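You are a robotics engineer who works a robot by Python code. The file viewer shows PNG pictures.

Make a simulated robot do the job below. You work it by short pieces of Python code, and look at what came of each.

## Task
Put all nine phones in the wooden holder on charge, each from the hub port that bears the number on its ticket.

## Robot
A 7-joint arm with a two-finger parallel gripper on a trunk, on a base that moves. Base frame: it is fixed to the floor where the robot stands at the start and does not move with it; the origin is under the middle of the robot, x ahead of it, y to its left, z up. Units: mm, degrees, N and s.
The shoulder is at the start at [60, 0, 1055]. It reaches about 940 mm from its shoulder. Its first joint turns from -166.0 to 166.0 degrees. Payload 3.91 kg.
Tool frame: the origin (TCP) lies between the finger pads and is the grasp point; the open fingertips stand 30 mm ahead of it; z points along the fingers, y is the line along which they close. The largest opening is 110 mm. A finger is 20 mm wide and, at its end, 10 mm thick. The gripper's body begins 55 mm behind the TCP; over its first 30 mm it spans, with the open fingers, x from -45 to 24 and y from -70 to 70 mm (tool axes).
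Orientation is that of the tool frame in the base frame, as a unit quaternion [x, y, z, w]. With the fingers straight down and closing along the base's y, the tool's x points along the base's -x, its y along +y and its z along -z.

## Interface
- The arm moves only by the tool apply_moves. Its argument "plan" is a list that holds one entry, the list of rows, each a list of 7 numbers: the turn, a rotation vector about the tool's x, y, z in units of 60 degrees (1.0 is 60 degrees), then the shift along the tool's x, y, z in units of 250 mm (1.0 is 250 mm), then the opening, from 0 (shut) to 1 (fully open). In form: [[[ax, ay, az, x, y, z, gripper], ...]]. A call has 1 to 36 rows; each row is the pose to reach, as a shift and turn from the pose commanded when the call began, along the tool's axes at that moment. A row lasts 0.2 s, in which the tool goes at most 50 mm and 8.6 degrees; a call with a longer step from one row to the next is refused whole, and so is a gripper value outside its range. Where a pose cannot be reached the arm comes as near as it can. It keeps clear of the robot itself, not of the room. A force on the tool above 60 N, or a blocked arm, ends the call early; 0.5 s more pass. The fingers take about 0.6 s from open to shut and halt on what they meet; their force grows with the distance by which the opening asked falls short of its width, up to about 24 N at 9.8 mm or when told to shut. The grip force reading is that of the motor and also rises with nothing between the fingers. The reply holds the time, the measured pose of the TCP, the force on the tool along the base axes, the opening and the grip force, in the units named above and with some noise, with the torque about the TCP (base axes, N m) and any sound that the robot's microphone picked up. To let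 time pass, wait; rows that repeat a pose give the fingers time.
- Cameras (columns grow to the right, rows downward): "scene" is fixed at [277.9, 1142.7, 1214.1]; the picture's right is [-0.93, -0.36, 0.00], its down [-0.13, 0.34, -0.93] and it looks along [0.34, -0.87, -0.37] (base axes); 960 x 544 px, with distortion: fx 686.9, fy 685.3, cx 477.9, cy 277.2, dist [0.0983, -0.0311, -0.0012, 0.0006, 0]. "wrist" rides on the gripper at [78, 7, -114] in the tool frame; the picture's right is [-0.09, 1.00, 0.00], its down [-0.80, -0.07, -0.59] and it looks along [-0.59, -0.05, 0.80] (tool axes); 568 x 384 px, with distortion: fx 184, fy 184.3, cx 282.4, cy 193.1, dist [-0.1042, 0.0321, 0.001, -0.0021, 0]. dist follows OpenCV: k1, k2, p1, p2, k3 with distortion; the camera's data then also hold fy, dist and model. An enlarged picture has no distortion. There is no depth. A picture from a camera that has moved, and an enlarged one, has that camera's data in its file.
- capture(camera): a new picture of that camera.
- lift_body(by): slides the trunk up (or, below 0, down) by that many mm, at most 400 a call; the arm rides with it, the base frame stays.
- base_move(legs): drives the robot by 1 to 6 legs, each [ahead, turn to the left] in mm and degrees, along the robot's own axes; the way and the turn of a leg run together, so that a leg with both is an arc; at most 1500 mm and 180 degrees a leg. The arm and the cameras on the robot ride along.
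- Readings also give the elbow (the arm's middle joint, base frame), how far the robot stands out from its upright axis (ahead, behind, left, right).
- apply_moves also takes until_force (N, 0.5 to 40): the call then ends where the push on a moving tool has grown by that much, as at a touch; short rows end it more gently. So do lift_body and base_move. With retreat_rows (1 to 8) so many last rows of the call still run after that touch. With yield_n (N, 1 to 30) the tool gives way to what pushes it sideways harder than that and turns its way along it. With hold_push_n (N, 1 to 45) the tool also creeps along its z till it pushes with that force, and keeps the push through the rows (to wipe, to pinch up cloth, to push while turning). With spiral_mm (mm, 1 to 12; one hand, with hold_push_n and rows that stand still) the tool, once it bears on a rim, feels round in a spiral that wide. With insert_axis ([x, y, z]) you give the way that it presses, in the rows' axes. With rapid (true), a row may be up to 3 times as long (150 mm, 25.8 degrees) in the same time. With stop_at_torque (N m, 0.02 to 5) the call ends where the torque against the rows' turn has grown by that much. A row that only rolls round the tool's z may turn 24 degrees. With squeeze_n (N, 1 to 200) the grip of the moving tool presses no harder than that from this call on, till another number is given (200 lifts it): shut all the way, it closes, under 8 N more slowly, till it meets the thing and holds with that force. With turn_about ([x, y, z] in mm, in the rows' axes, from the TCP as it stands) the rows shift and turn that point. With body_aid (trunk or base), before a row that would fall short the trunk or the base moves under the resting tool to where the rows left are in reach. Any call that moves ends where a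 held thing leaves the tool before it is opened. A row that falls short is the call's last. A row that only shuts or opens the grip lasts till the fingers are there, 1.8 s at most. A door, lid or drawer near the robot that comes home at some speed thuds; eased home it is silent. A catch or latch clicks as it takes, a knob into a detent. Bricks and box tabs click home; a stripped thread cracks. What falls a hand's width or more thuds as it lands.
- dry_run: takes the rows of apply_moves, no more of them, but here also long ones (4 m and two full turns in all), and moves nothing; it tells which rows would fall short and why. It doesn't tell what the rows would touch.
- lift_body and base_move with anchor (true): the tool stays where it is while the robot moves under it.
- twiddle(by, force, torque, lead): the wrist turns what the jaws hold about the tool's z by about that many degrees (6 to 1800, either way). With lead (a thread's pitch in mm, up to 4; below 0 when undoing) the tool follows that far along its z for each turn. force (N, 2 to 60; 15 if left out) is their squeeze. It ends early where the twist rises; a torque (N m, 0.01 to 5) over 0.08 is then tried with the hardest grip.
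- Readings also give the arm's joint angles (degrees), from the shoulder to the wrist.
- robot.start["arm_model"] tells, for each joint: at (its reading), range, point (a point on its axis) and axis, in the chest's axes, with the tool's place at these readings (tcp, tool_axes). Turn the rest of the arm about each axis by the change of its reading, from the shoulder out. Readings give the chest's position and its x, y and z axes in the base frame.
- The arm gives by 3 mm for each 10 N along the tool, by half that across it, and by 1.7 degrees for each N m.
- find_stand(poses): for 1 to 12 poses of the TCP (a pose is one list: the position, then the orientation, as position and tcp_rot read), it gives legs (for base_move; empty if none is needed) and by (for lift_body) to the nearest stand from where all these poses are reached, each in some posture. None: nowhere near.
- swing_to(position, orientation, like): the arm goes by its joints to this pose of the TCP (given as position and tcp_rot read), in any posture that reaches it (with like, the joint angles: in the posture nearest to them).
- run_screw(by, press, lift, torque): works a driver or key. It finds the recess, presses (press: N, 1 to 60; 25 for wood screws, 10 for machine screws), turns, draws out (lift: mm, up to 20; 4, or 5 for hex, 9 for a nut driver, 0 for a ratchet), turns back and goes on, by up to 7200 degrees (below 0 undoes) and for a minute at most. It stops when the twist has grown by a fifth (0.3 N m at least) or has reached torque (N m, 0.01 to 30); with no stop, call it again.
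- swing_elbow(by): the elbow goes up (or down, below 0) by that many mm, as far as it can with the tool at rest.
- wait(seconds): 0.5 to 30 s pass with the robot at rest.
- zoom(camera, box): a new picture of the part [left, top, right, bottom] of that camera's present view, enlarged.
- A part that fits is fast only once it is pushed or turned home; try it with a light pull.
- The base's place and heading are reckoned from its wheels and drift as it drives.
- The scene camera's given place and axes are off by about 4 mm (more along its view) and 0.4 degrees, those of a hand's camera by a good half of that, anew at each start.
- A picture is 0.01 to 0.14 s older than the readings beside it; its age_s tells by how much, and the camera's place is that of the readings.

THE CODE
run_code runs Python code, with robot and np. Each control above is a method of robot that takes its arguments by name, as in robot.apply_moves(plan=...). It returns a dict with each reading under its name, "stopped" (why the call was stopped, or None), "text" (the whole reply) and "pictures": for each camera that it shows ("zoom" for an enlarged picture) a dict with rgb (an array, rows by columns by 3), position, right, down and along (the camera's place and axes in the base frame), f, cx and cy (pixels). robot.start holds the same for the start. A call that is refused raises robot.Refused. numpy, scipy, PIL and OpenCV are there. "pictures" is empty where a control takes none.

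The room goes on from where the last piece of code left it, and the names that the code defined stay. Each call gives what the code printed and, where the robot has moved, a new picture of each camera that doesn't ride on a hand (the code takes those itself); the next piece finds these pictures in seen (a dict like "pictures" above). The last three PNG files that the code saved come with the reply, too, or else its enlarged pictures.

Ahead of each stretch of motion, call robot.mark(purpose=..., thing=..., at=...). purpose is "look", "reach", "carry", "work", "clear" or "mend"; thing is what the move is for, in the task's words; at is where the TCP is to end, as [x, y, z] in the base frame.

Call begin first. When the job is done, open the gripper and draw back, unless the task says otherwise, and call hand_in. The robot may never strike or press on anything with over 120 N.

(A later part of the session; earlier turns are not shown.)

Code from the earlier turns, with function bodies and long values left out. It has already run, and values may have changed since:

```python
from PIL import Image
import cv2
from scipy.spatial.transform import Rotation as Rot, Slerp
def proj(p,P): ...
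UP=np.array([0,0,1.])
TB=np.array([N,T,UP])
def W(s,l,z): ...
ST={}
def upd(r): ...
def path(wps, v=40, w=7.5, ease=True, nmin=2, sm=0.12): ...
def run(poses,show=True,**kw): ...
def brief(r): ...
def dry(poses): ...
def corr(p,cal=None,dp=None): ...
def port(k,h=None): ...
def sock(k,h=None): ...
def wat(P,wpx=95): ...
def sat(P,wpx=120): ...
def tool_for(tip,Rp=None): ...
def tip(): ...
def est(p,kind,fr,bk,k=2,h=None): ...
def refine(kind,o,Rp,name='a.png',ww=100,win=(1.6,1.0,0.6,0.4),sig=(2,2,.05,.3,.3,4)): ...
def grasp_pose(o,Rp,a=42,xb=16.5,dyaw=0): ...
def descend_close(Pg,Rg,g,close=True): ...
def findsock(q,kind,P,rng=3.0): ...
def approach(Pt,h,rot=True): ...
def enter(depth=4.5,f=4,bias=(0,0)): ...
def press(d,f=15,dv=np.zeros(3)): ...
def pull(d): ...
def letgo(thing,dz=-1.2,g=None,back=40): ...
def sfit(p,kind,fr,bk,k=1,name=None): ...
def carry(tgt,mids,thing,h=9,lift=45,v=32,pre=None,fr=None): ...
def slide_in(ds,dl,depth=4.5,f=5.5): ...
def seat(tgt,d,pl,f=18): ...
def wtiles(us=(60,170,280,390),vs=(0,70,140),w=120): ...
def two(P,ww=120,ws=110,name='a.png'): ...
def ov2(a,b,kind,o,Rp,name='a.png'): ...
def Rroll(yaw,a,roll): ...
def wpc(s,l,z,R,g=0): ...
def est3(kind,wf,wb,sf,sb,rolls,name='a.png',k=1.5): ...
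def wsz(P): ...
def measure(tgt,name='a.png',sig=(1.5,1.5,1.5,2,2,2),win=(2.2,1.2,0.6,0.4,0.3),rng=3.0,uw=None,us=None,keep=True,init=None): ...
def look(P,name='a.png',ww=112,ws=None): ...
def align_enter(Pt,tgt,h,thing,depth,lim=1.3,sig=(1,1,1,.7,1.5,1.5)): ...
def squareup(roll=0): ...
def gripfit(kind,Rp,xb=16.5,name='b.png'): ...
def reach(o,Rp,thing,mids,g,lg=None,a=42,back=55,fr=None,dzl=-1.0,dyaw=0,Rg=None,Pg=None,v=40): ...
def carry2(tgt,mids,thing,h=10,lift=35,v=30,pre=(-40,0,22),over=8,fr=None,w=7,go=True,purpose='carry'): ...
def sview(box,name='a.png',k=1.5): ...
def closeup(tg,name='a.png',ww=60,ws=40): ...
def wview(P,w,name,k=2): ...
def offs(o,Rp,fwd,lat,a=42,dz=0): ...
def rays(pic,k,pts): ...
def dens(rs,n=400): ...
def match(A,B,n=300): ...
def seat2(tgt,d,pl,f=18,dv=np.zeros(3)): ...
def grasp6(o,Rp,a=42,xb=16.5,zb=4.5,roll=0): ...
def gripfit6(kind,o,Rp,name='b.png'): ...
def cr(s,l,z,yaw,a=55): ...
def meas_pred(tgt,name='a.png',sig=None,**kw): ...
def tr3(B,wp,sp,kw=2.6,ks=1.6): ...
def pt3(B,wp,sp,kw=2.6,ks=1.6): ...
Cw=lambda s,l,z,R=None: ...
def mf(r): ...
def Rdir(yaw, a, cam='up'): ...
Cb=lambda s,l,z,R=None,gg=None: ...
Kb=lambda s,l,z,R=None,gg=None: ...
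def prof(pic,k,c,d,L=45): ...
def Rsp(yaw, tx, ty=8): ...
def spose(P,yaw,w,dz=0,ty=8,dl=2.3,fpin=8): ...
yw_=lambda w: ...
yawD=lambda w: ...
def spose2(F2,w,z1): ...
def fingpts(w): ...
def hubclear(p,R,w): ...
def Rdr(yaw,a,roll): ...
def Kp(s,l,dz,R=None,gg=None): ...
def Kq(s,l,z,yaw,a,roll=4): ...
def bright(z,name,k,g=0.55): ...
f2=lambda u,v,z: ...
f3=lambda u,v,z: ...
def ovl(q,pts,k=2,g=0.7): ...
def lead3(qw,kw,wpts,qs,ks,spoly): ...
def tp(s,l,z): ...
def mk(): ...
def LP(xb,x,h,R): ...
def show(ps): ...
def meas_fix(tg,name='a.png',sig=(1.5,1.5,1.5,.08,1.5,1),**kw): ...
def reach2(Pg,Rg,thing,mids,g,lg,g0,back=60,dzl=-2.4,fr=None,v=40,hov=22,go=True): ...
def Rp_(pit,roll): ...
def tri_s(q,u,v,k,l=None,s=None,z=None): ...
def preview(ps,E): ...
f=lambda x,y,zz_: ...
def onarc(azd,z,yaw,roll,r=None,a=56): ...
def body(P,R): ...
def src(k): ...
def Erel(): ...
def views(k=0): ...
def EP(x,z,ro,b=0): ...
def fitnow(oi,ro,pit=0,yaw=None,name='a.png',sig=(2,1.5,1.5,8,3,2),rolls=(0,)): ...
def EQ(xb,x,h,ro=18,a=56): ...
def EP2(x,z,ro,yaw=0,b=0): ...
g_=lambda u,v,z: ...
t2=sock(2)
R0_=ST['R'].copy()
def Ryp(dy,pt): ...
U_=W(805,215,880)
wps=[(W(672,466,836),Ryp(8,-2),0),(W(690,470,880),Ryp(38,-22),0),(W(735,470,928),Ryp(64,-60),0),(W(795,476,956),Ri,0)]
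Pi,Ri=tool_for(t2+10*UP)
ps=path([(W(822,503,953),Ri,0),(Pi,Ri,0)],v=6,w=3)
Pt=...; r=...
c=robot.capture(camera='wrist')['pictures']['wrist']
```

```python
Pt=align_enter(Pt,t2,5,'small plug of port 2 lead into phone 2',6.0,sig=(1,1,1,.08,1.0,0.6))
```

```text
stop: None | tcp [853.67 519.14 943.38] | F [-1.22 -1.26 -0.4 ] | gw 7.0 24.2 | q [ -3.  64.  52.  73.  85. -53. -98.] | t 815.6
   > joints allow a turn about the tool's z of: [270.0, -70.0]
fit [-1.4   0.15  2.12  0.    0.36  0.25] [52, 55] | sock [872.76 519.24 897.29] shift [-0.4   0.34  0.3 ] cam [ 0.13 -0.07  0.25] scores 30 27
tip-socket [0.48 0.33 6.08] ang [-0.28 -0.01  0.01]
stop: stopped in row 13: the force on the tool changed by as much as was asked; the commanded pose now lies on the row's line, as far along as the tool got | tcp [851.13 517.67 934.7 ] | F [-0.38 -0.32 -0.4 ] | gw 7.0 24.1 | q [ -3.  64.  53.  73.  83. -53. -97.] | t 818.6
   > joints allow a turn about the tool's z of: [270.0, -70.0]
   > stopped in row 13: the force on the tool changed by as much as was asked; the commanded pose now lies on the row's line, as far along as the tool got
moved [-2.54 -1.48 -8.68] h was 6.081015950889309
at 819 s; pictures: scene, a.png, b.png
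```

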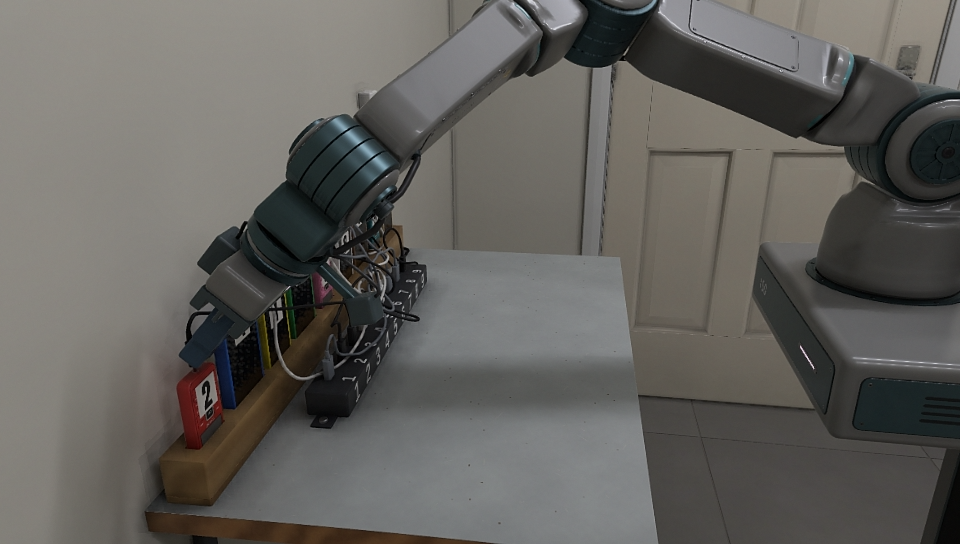

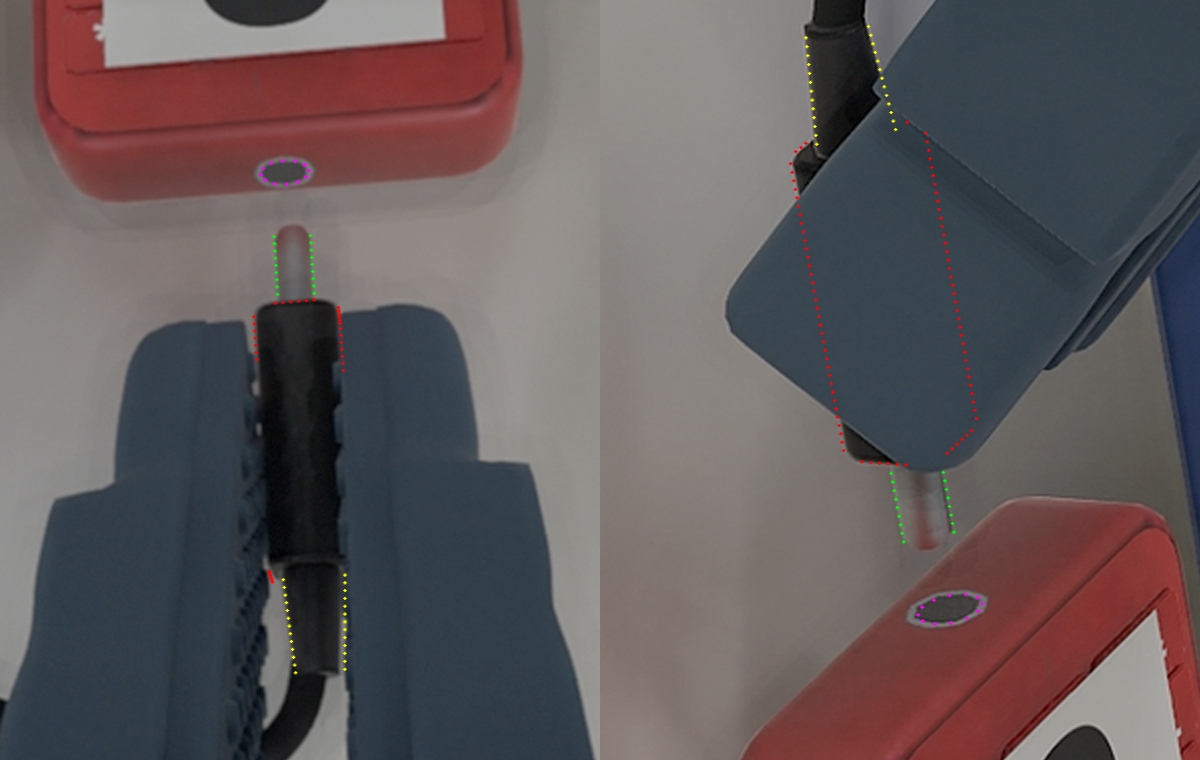

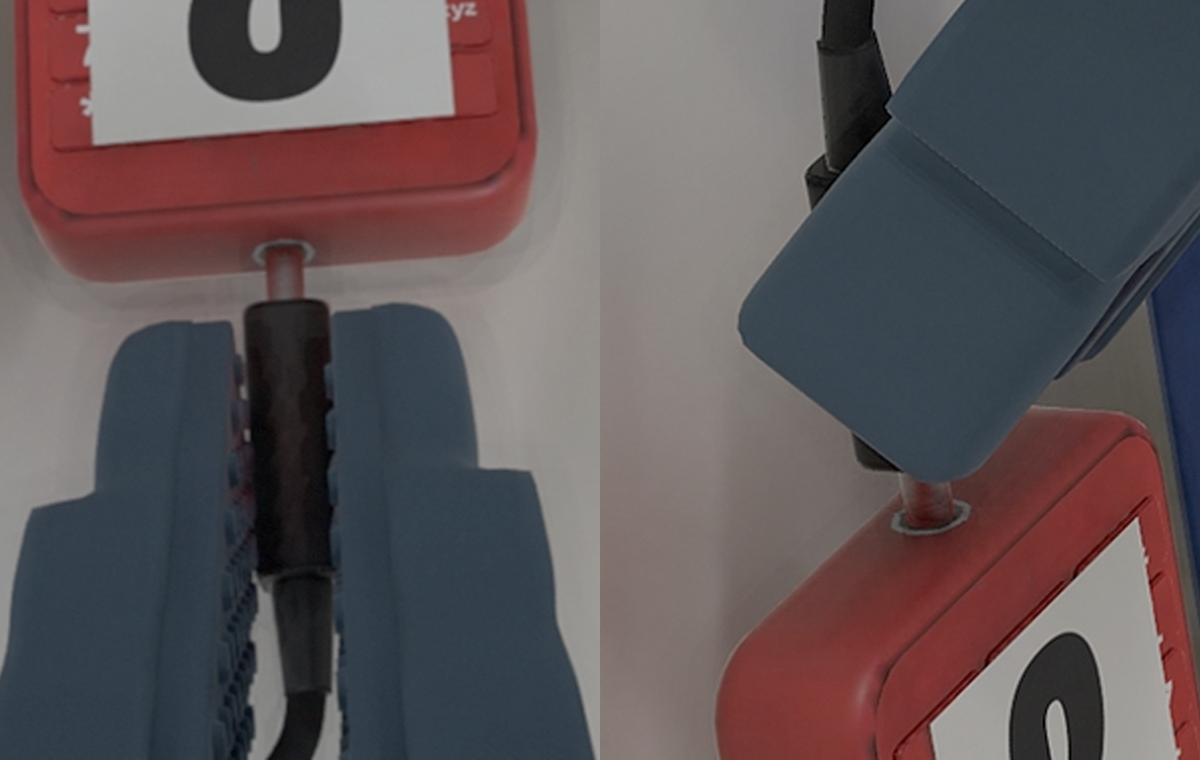

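```python
r=press(13,16); print(r['text']); look(t2+12*UP,'b.png')
```

```text
stop: None | tcp [851.53 516.54 927.93] | F [-0.72 -0.45 10.4 ] | gw 7.0 24.4 | q [ -3.  65.  52.  73.  82. -52. -96.] | t 821.3
   > joints allow a turn about the tool's z of: [310.0, -70.0]
   > heard: snap
moved [ 0.4  -1.13 -6.77]
time_s: 821.3
position: [709.8, 697.7, 928.6]
tcp_rot: [-0.106, 0.93, 0.038, 0.351]
contact_force: [-0.6, -0.6, 10.4]
wrist_torque: [0.05, -0.23, 0.0]
grip_width: 7.0
gripper_force: 24.4
joint angles: [-3.1, 64.8, 52.4, 73.3, 82.3, -52.3, -96.1]
elbow: [451.3, 367.1, 1201.8]
joints allow a turn about the tool's z of: [310.0, -70.0]
trunk travel left (down, up): [-507.0, 103.0]
robot x, y, heading: [63.7, 225.1, 12.8]
stands out: [767.0, 259.0, 373.0, 258.0]
chest position: [58.4, 224.3, 1061.3]
chest axes: [[0.9753, 0.2208, 0.0009], [-0.2208, 0.9753, 0.0003], [-0.0008, -0.0005, 1.0]]
heard: snap
at 821 s; pictures: scene, b.png
```

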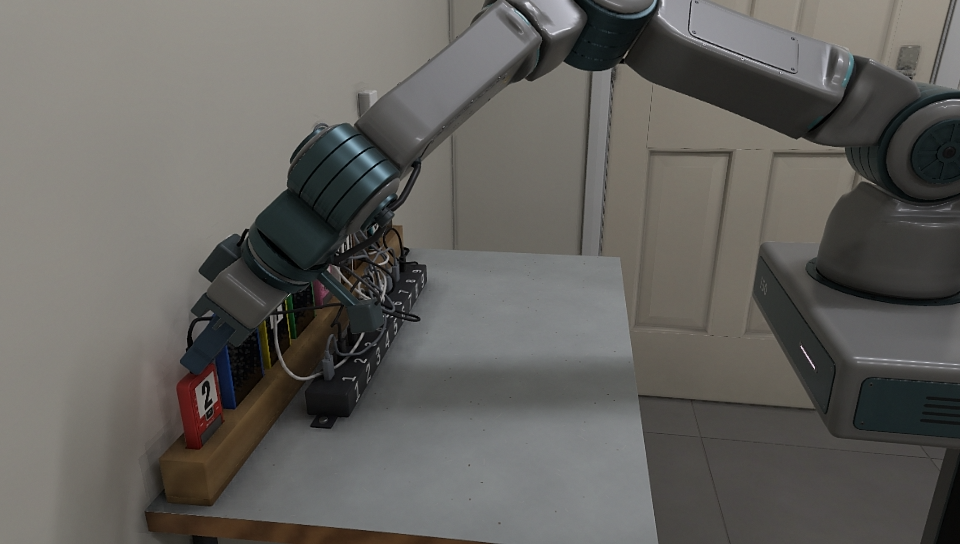

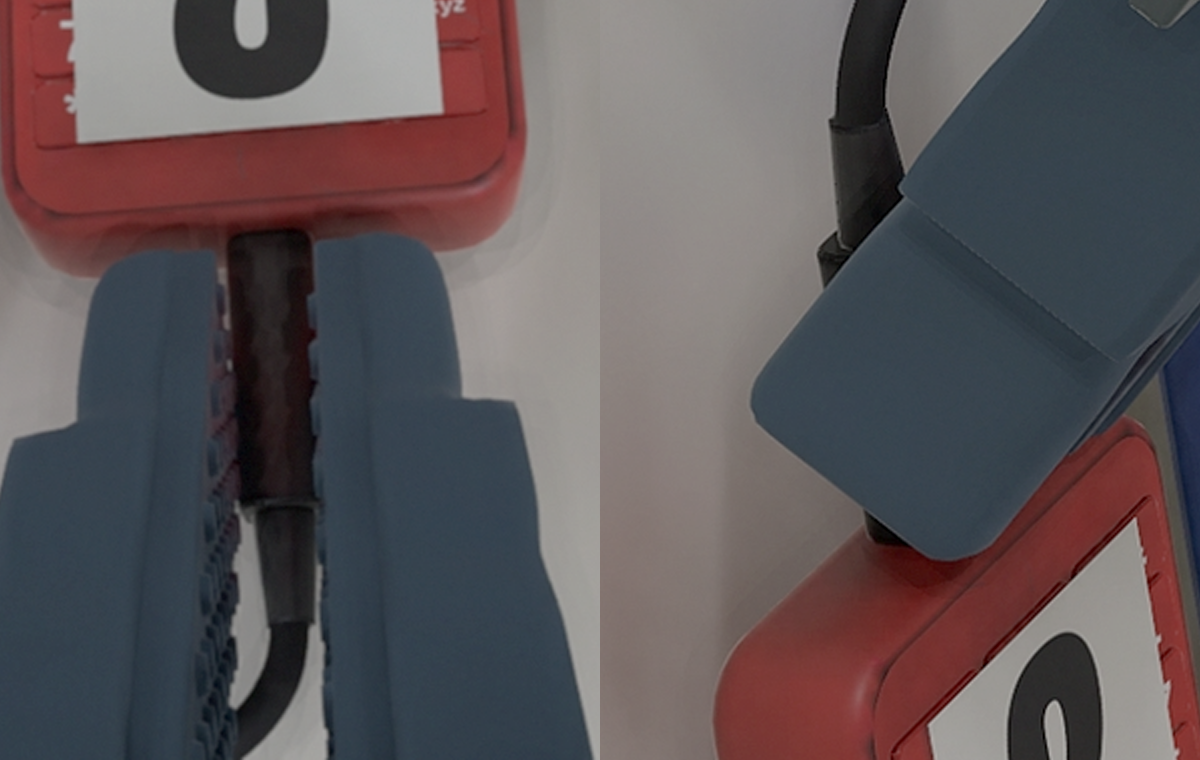

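```python
r=pull(7.8); look(t2+12*UP,'b.png')
```

```text
stop: None | tcp [852.04 517.43 929.14] | F [-0.23 -0.56 -1.8 ] | gw 7.0 24.1 | q [ -3.  65.  53.  73.  83. -53. -97.] | t 822.4
   > mean force: [0.13, -0.17, -1.56]
   > joints allow a turn about the tool's z of: [310.0, -70.0]
moved [0.51 0.89 1.21]
at 822 s; pictures: scene, b.png
```

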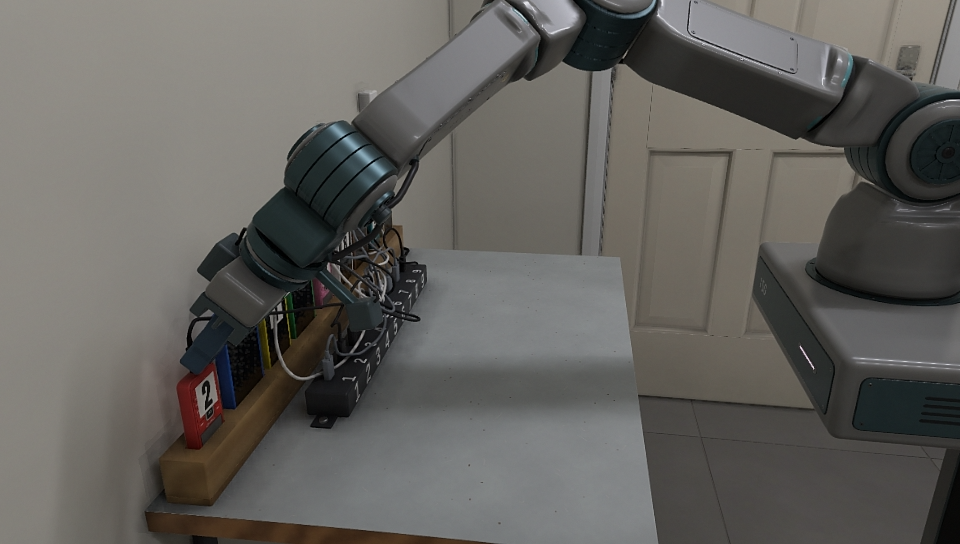

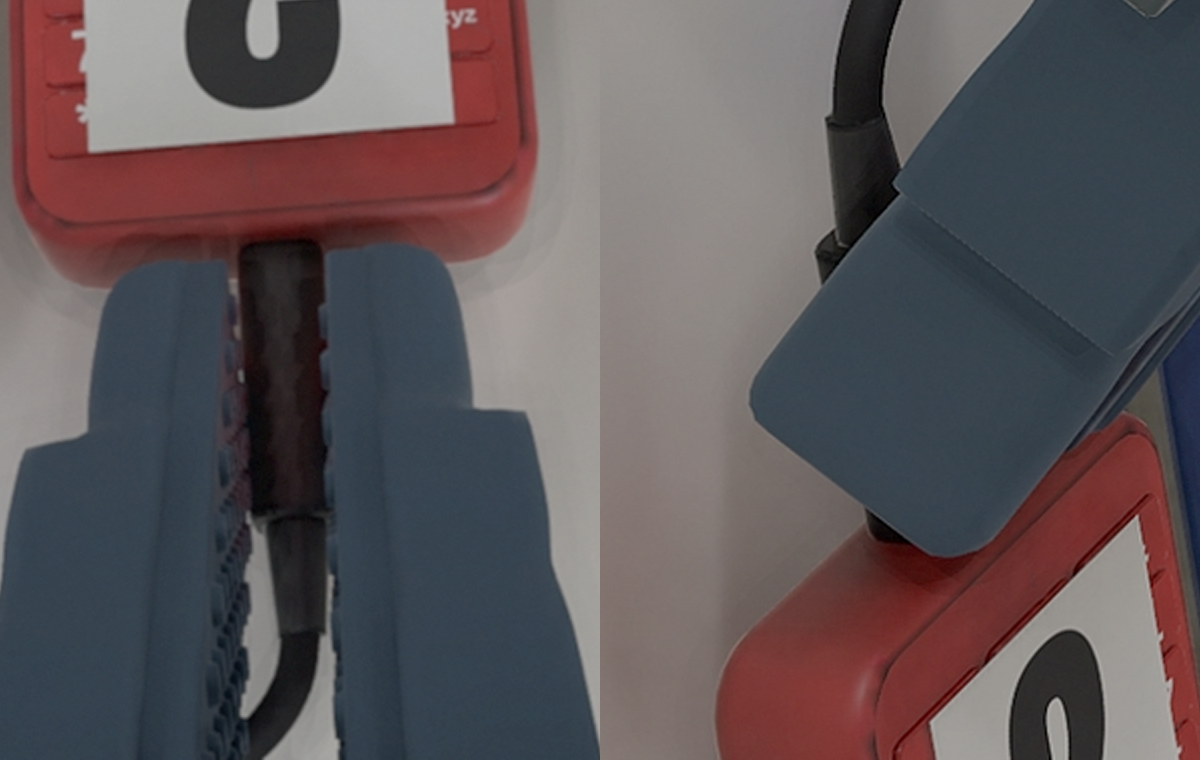

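```python
p0,R0_=ST['p'].copy(),ST['R'].copy(); pb=p0-45*R0_[:,2]+4*UP
Pend=W(615,300,945)
ps=path([(pb,R0_,.15),(W(735,480,985),R0_,.3),(Pend,R0_,.6)],v=32,w=7.5)
# dry-run of the draw-back
dry(ps)
```

```text
every row is in reach
at 822 s; pictures: scene
```

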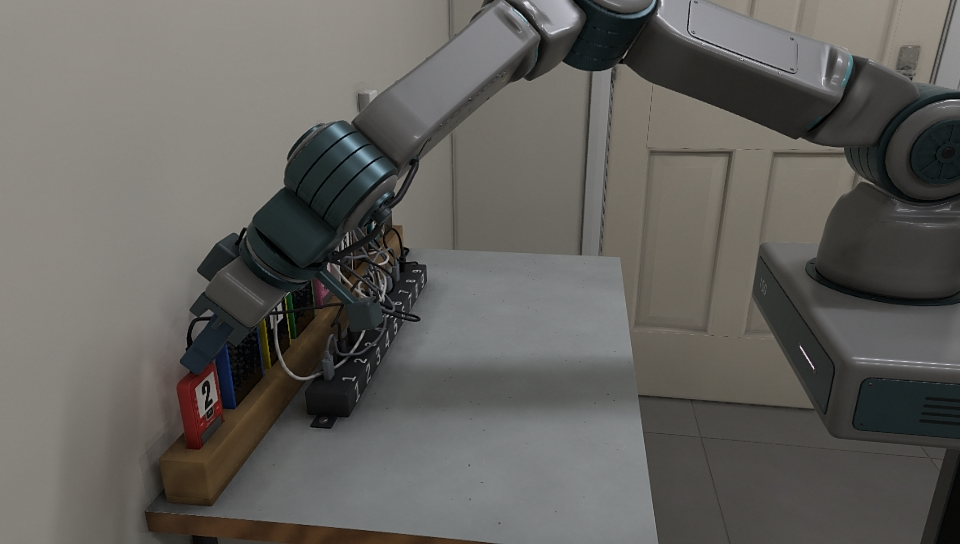

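```python
robot.mark(purpose='clear',thing='small plug of port 2 lead in phone 2',at=Pend.tolist())
run([(p0-1.8*UP,R0_,0),(p0-1.8*UP,R0_,.15)],show=False)
r=run(path([(pb,R0_,.15),(W(735,480,985),R0_,.3),(Pend,R0_,.6)],v=32,w=7.5))
sview([150,150,460,460],'a.png',1.5)
c=robot.capture(camera='wrist')['pictures']['wrist']
Image.fromarray(cv2.resize(np.clip(255*(c['rgb']/255.)**0.8,0,255).astype(np.uint8),None,fx=2.2,fy=2.2,interpolation=cv2.INTER_CUBIC)).save('c.png')
```

```text
stop: None | tcp [614.49 299.02 942.96] | F [-0.56 -0.18 -0.4 ] | gw 66.0 0.1 | q [ 36.  35.  62. 139.  59. -43. -58.] | t 826.5
   > joints allow a turn about the tool's z of: [280.0, -300.0]
at 827 s; pictures: scene, a.png, c.png
```

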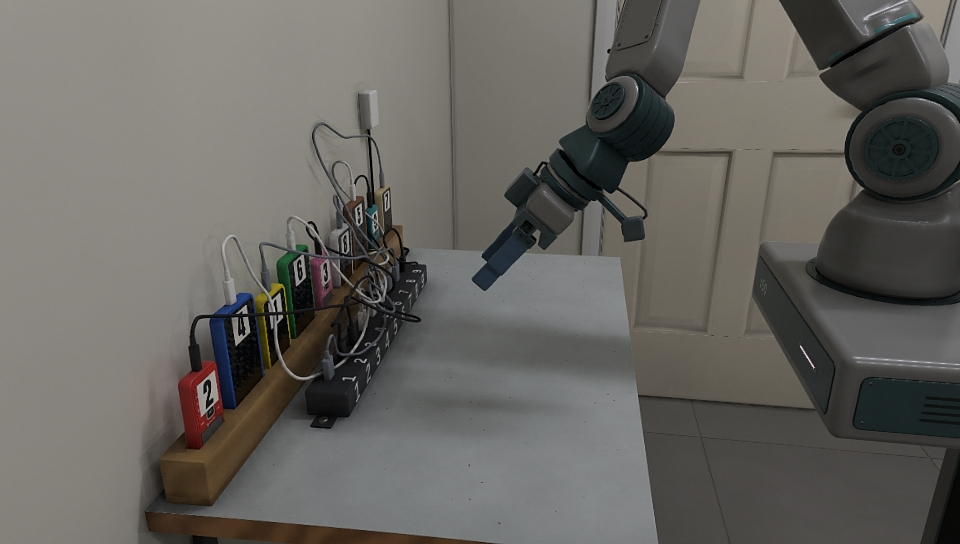

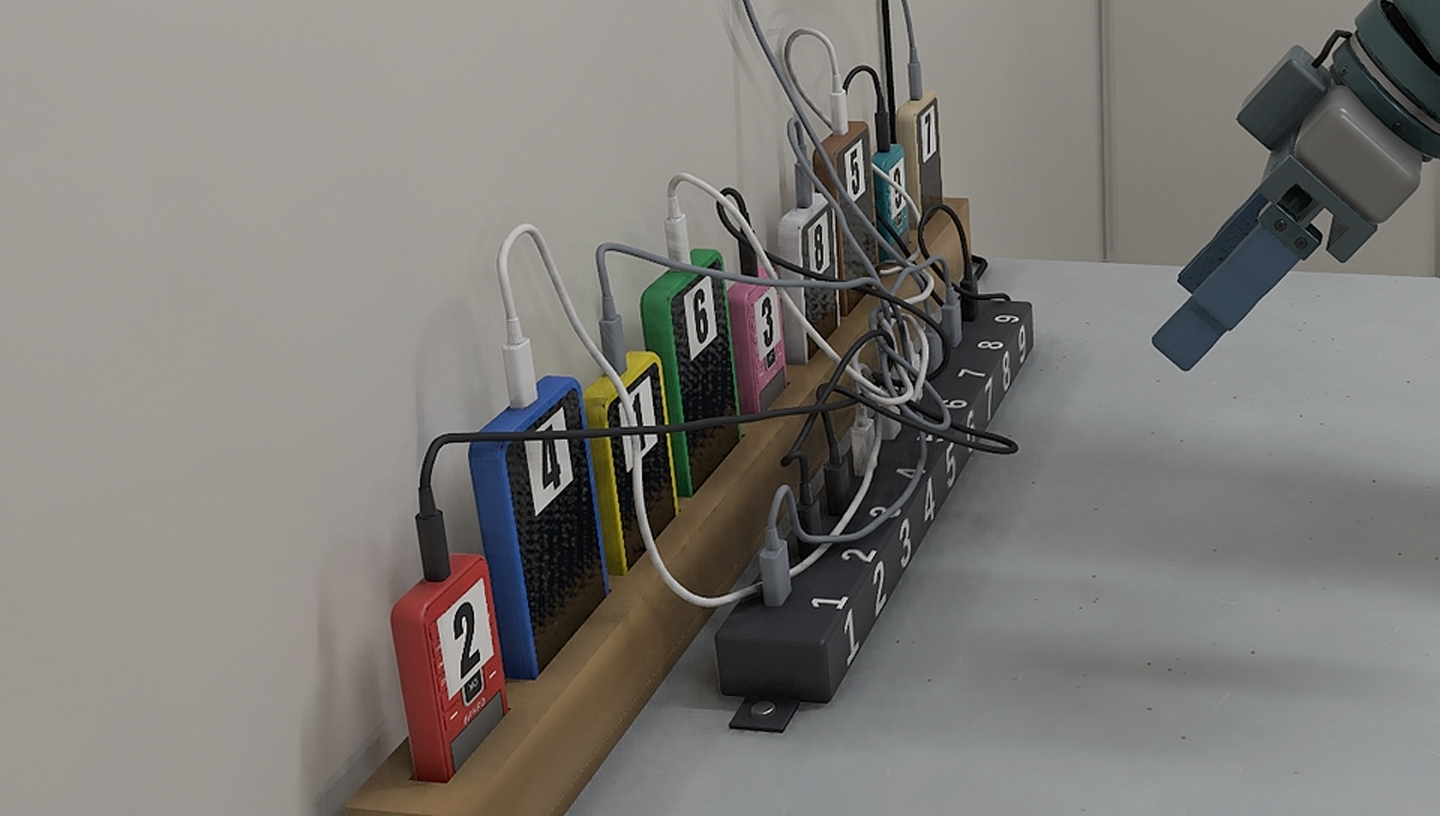

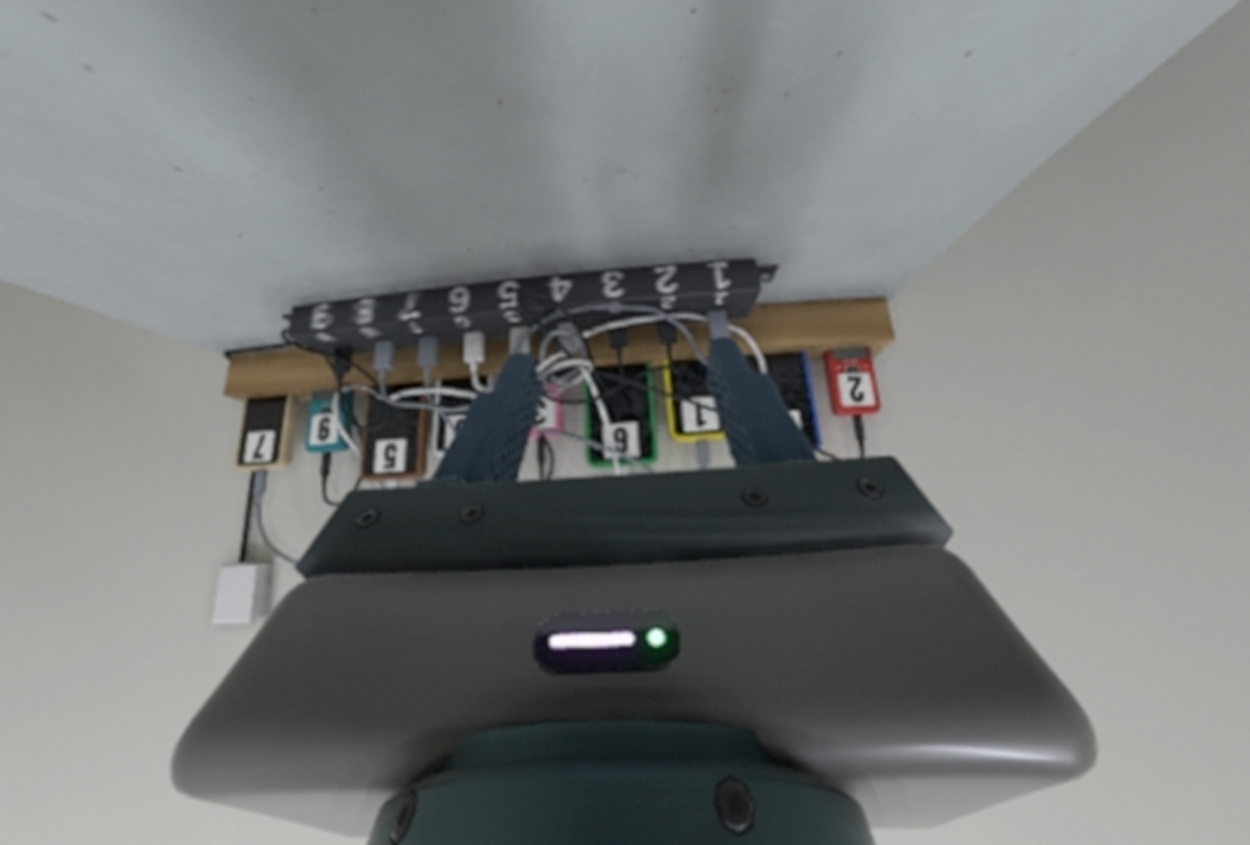

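```python
def tile(q,P,half,k,flip=False,g=0.65):
    im=np.clip(255*(q['rgb']/255.)**g,0,255).astype(np.uint8); u=proj(corr(q),P)
    M=np.array([[k,0,half*k-k*u[0]],[0,k,half*k-k*u[1]]],float)
    t=cv2.warpAffine(im,M,(int(2*half*k),int(2*half*k)),flags=cv2.INTER_CUBIC)
    return np.ascontiguousarray(t[::-1,::-1]) if flip else t
order=[2,4,1,6,3,8,5,9,7]; ts=[]
for k in order:
    P=sock(k)+10*UP; q=sat(P,100); d=np.linalg.norm(P-q['position']); half=28*q['f']/d*(1/np.cos(np.radians(15)))
    t=tile(q,P,half,200/half); t=cv2.resize(t,(400,400)); cv2.putText(t,str(k),(8,30),0,1,(255,255,0),2); ts.append(t)
Image.fromarray(np.vstack([np.hstack(ts[i:i+3]) for i in (0,3,6)])).save('a.png')
ts=[]
for k in range(1,10):
    P=port(k)+12*UP; q=wat(P,80); d=(P-q['position'])@q['along']; half=28*q['f']/d
    t=tile(q,P,half,200/half,True); t=cv2.resize(t,(400,400)); cv2.putText(t,str(k),(8,30),0,1,(255,255,0),2); ts.append(t)
Image.fromarray(np.vstack([np.hstack(ts[i:i+3]) for i in (0,3,6)])).save('b.png')
ts=[]
for k in order:
    P=sock(k)+6*UP; q=wat(P,80); d=(P-q['position'])@q['along']; half=28*q['f']/d
    t=tile(q,P,half,200/half,True); t=cv2.resize(t,(400,400)); cv2.putText(t,str(k),(8,30),0,1,(255,255,0),2); ts.append(t)
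Image.fromarray(np.vstack([np.hstack(ts[i:i+3]) for i in (0,3,6)])).save('c.png')
```

```text
at 827 s; pictures: a.png, b.png, c.png
```

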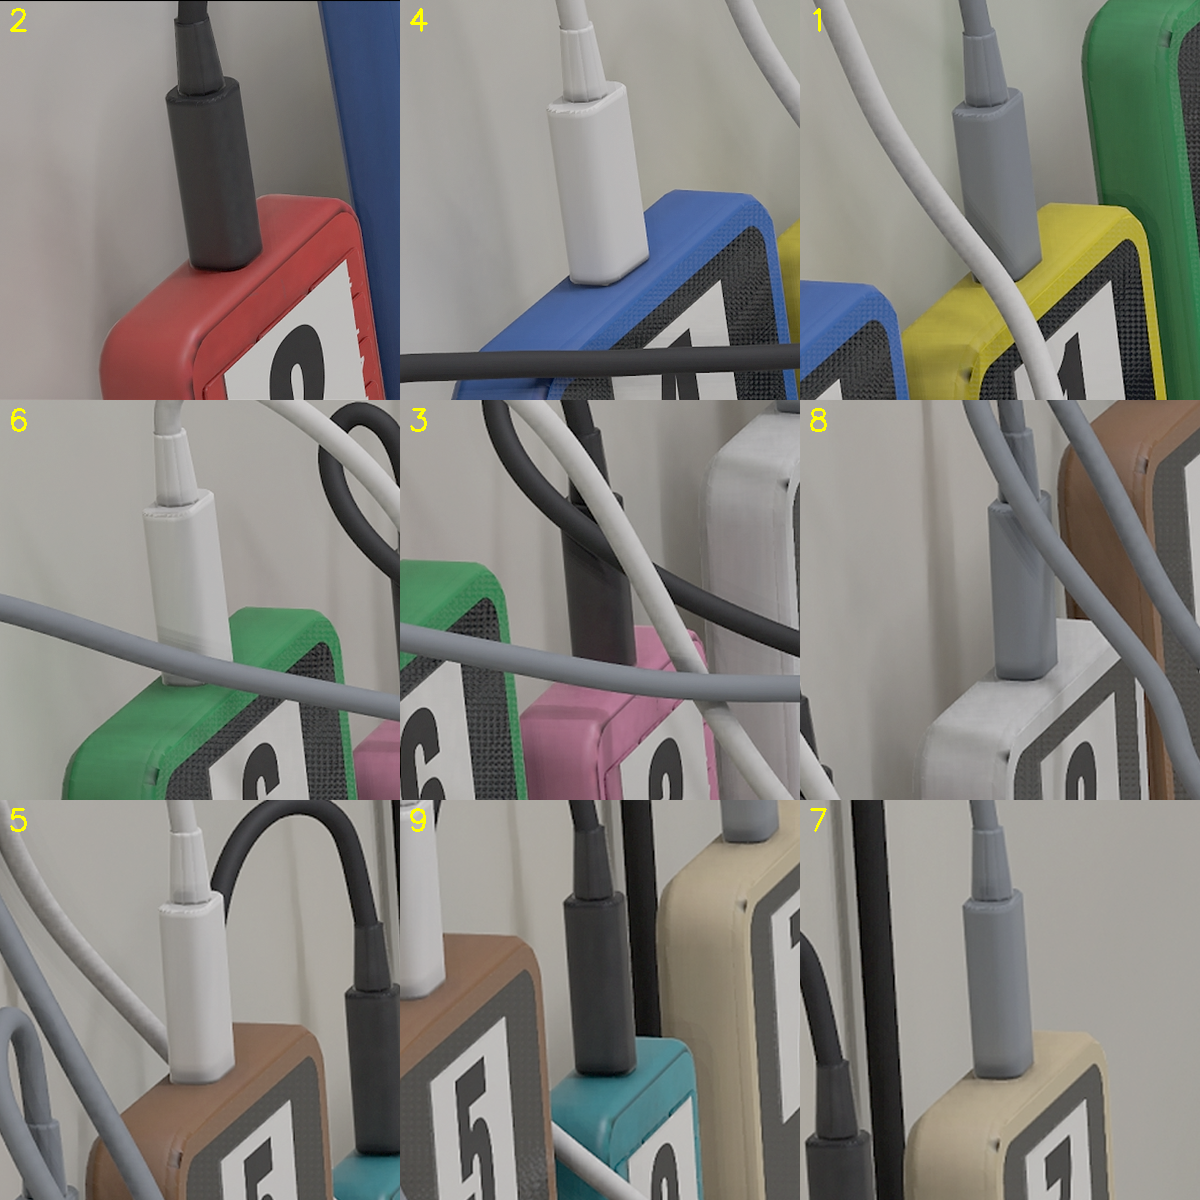

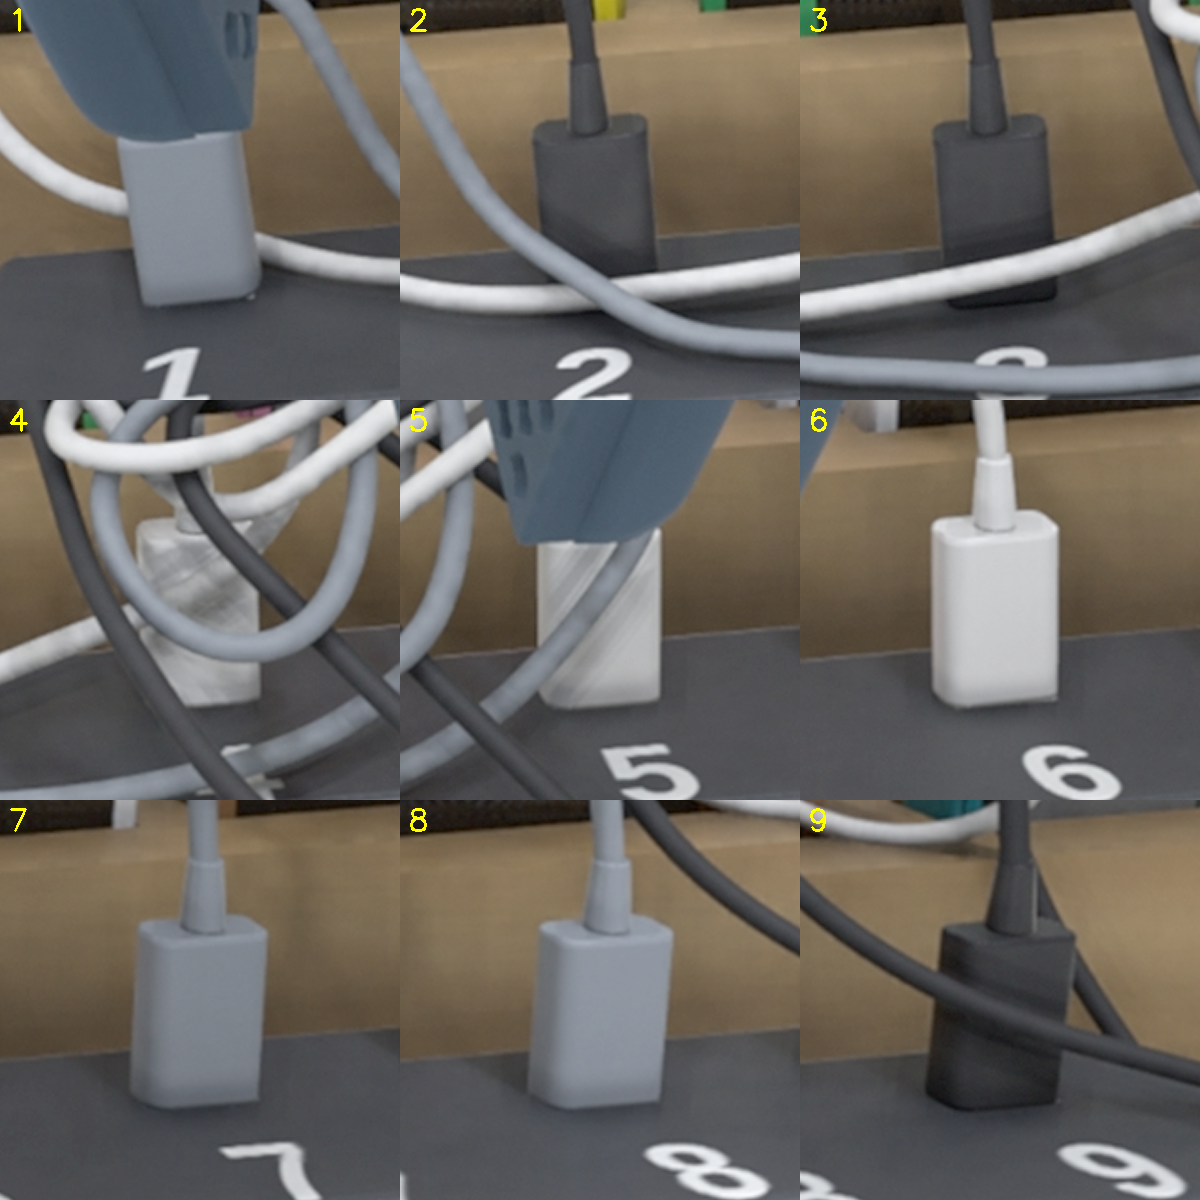

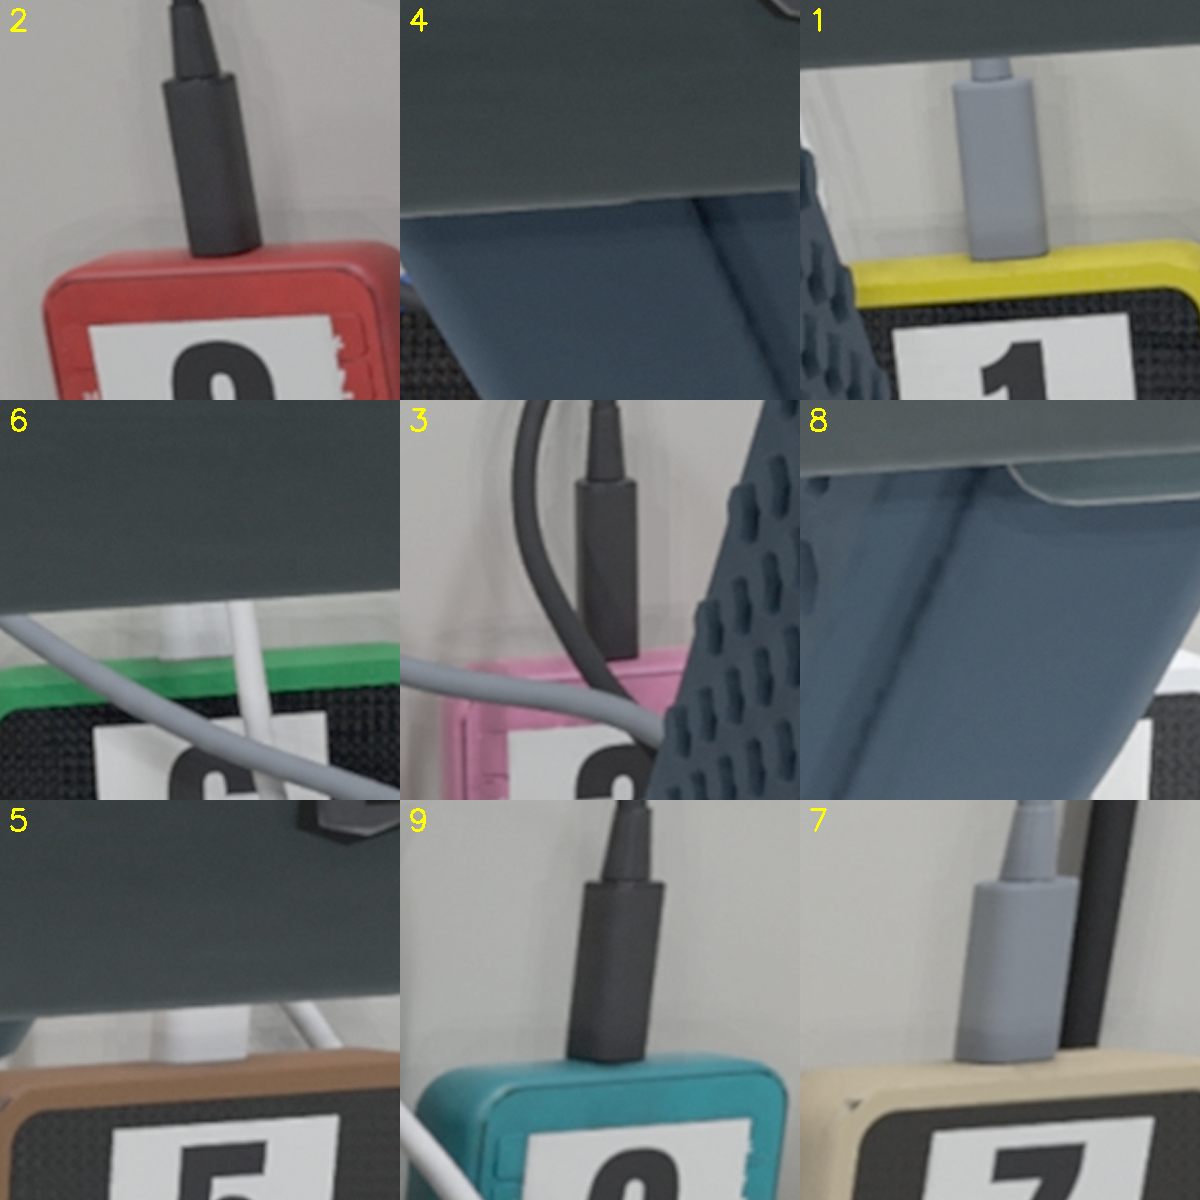

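```python
ts=[]
for k in (6,8,3,2):
    P=sock(k)+3*UP; q=sat(P,50); d=np.linalg.norm(P-q['position']); half=14*q['f']/d
    t=tile(q,P,half,200/half); t=cv2.resize(t,(400,400)); cv2.putText(t,str(k),(8,30),0,1,(255,255,0),2); ts.append(t)
for k in (6,1,3,2):
    P=sock(k)+3*UP; q=wat(P,50); d=(P-q['position'])@q['along']; half=14*q['f']/d
    t=tile(q,P,half,200/half,True); t=cv2.resize(t,(400,400)); cv2.putText(t,str(k),(8,30),0,1,(255,255,0),2); ts.append(t)
Image.fromarray(np.vstack([np.hstack(ts[i:i+4]) for i in (0,4)])).save('a.png')
sview([300,225,440,365],'b.png',1.7)
q=robot.zoom(camera='wrist',box=[135,125,345,230])['pictures']['zoom']
Image.fromarray(cv2.resize(np.clip(255*(q['rgb'][::-1,::-1]/255.)**0.7,0,255).astype(np.uint8),None,fx=2.8,fy=2.8,interpolation=cv2.INTER_CUBIC)).save('c.png')
```

```text
at 827 s; pictures: a.png, b.png, c.png
```

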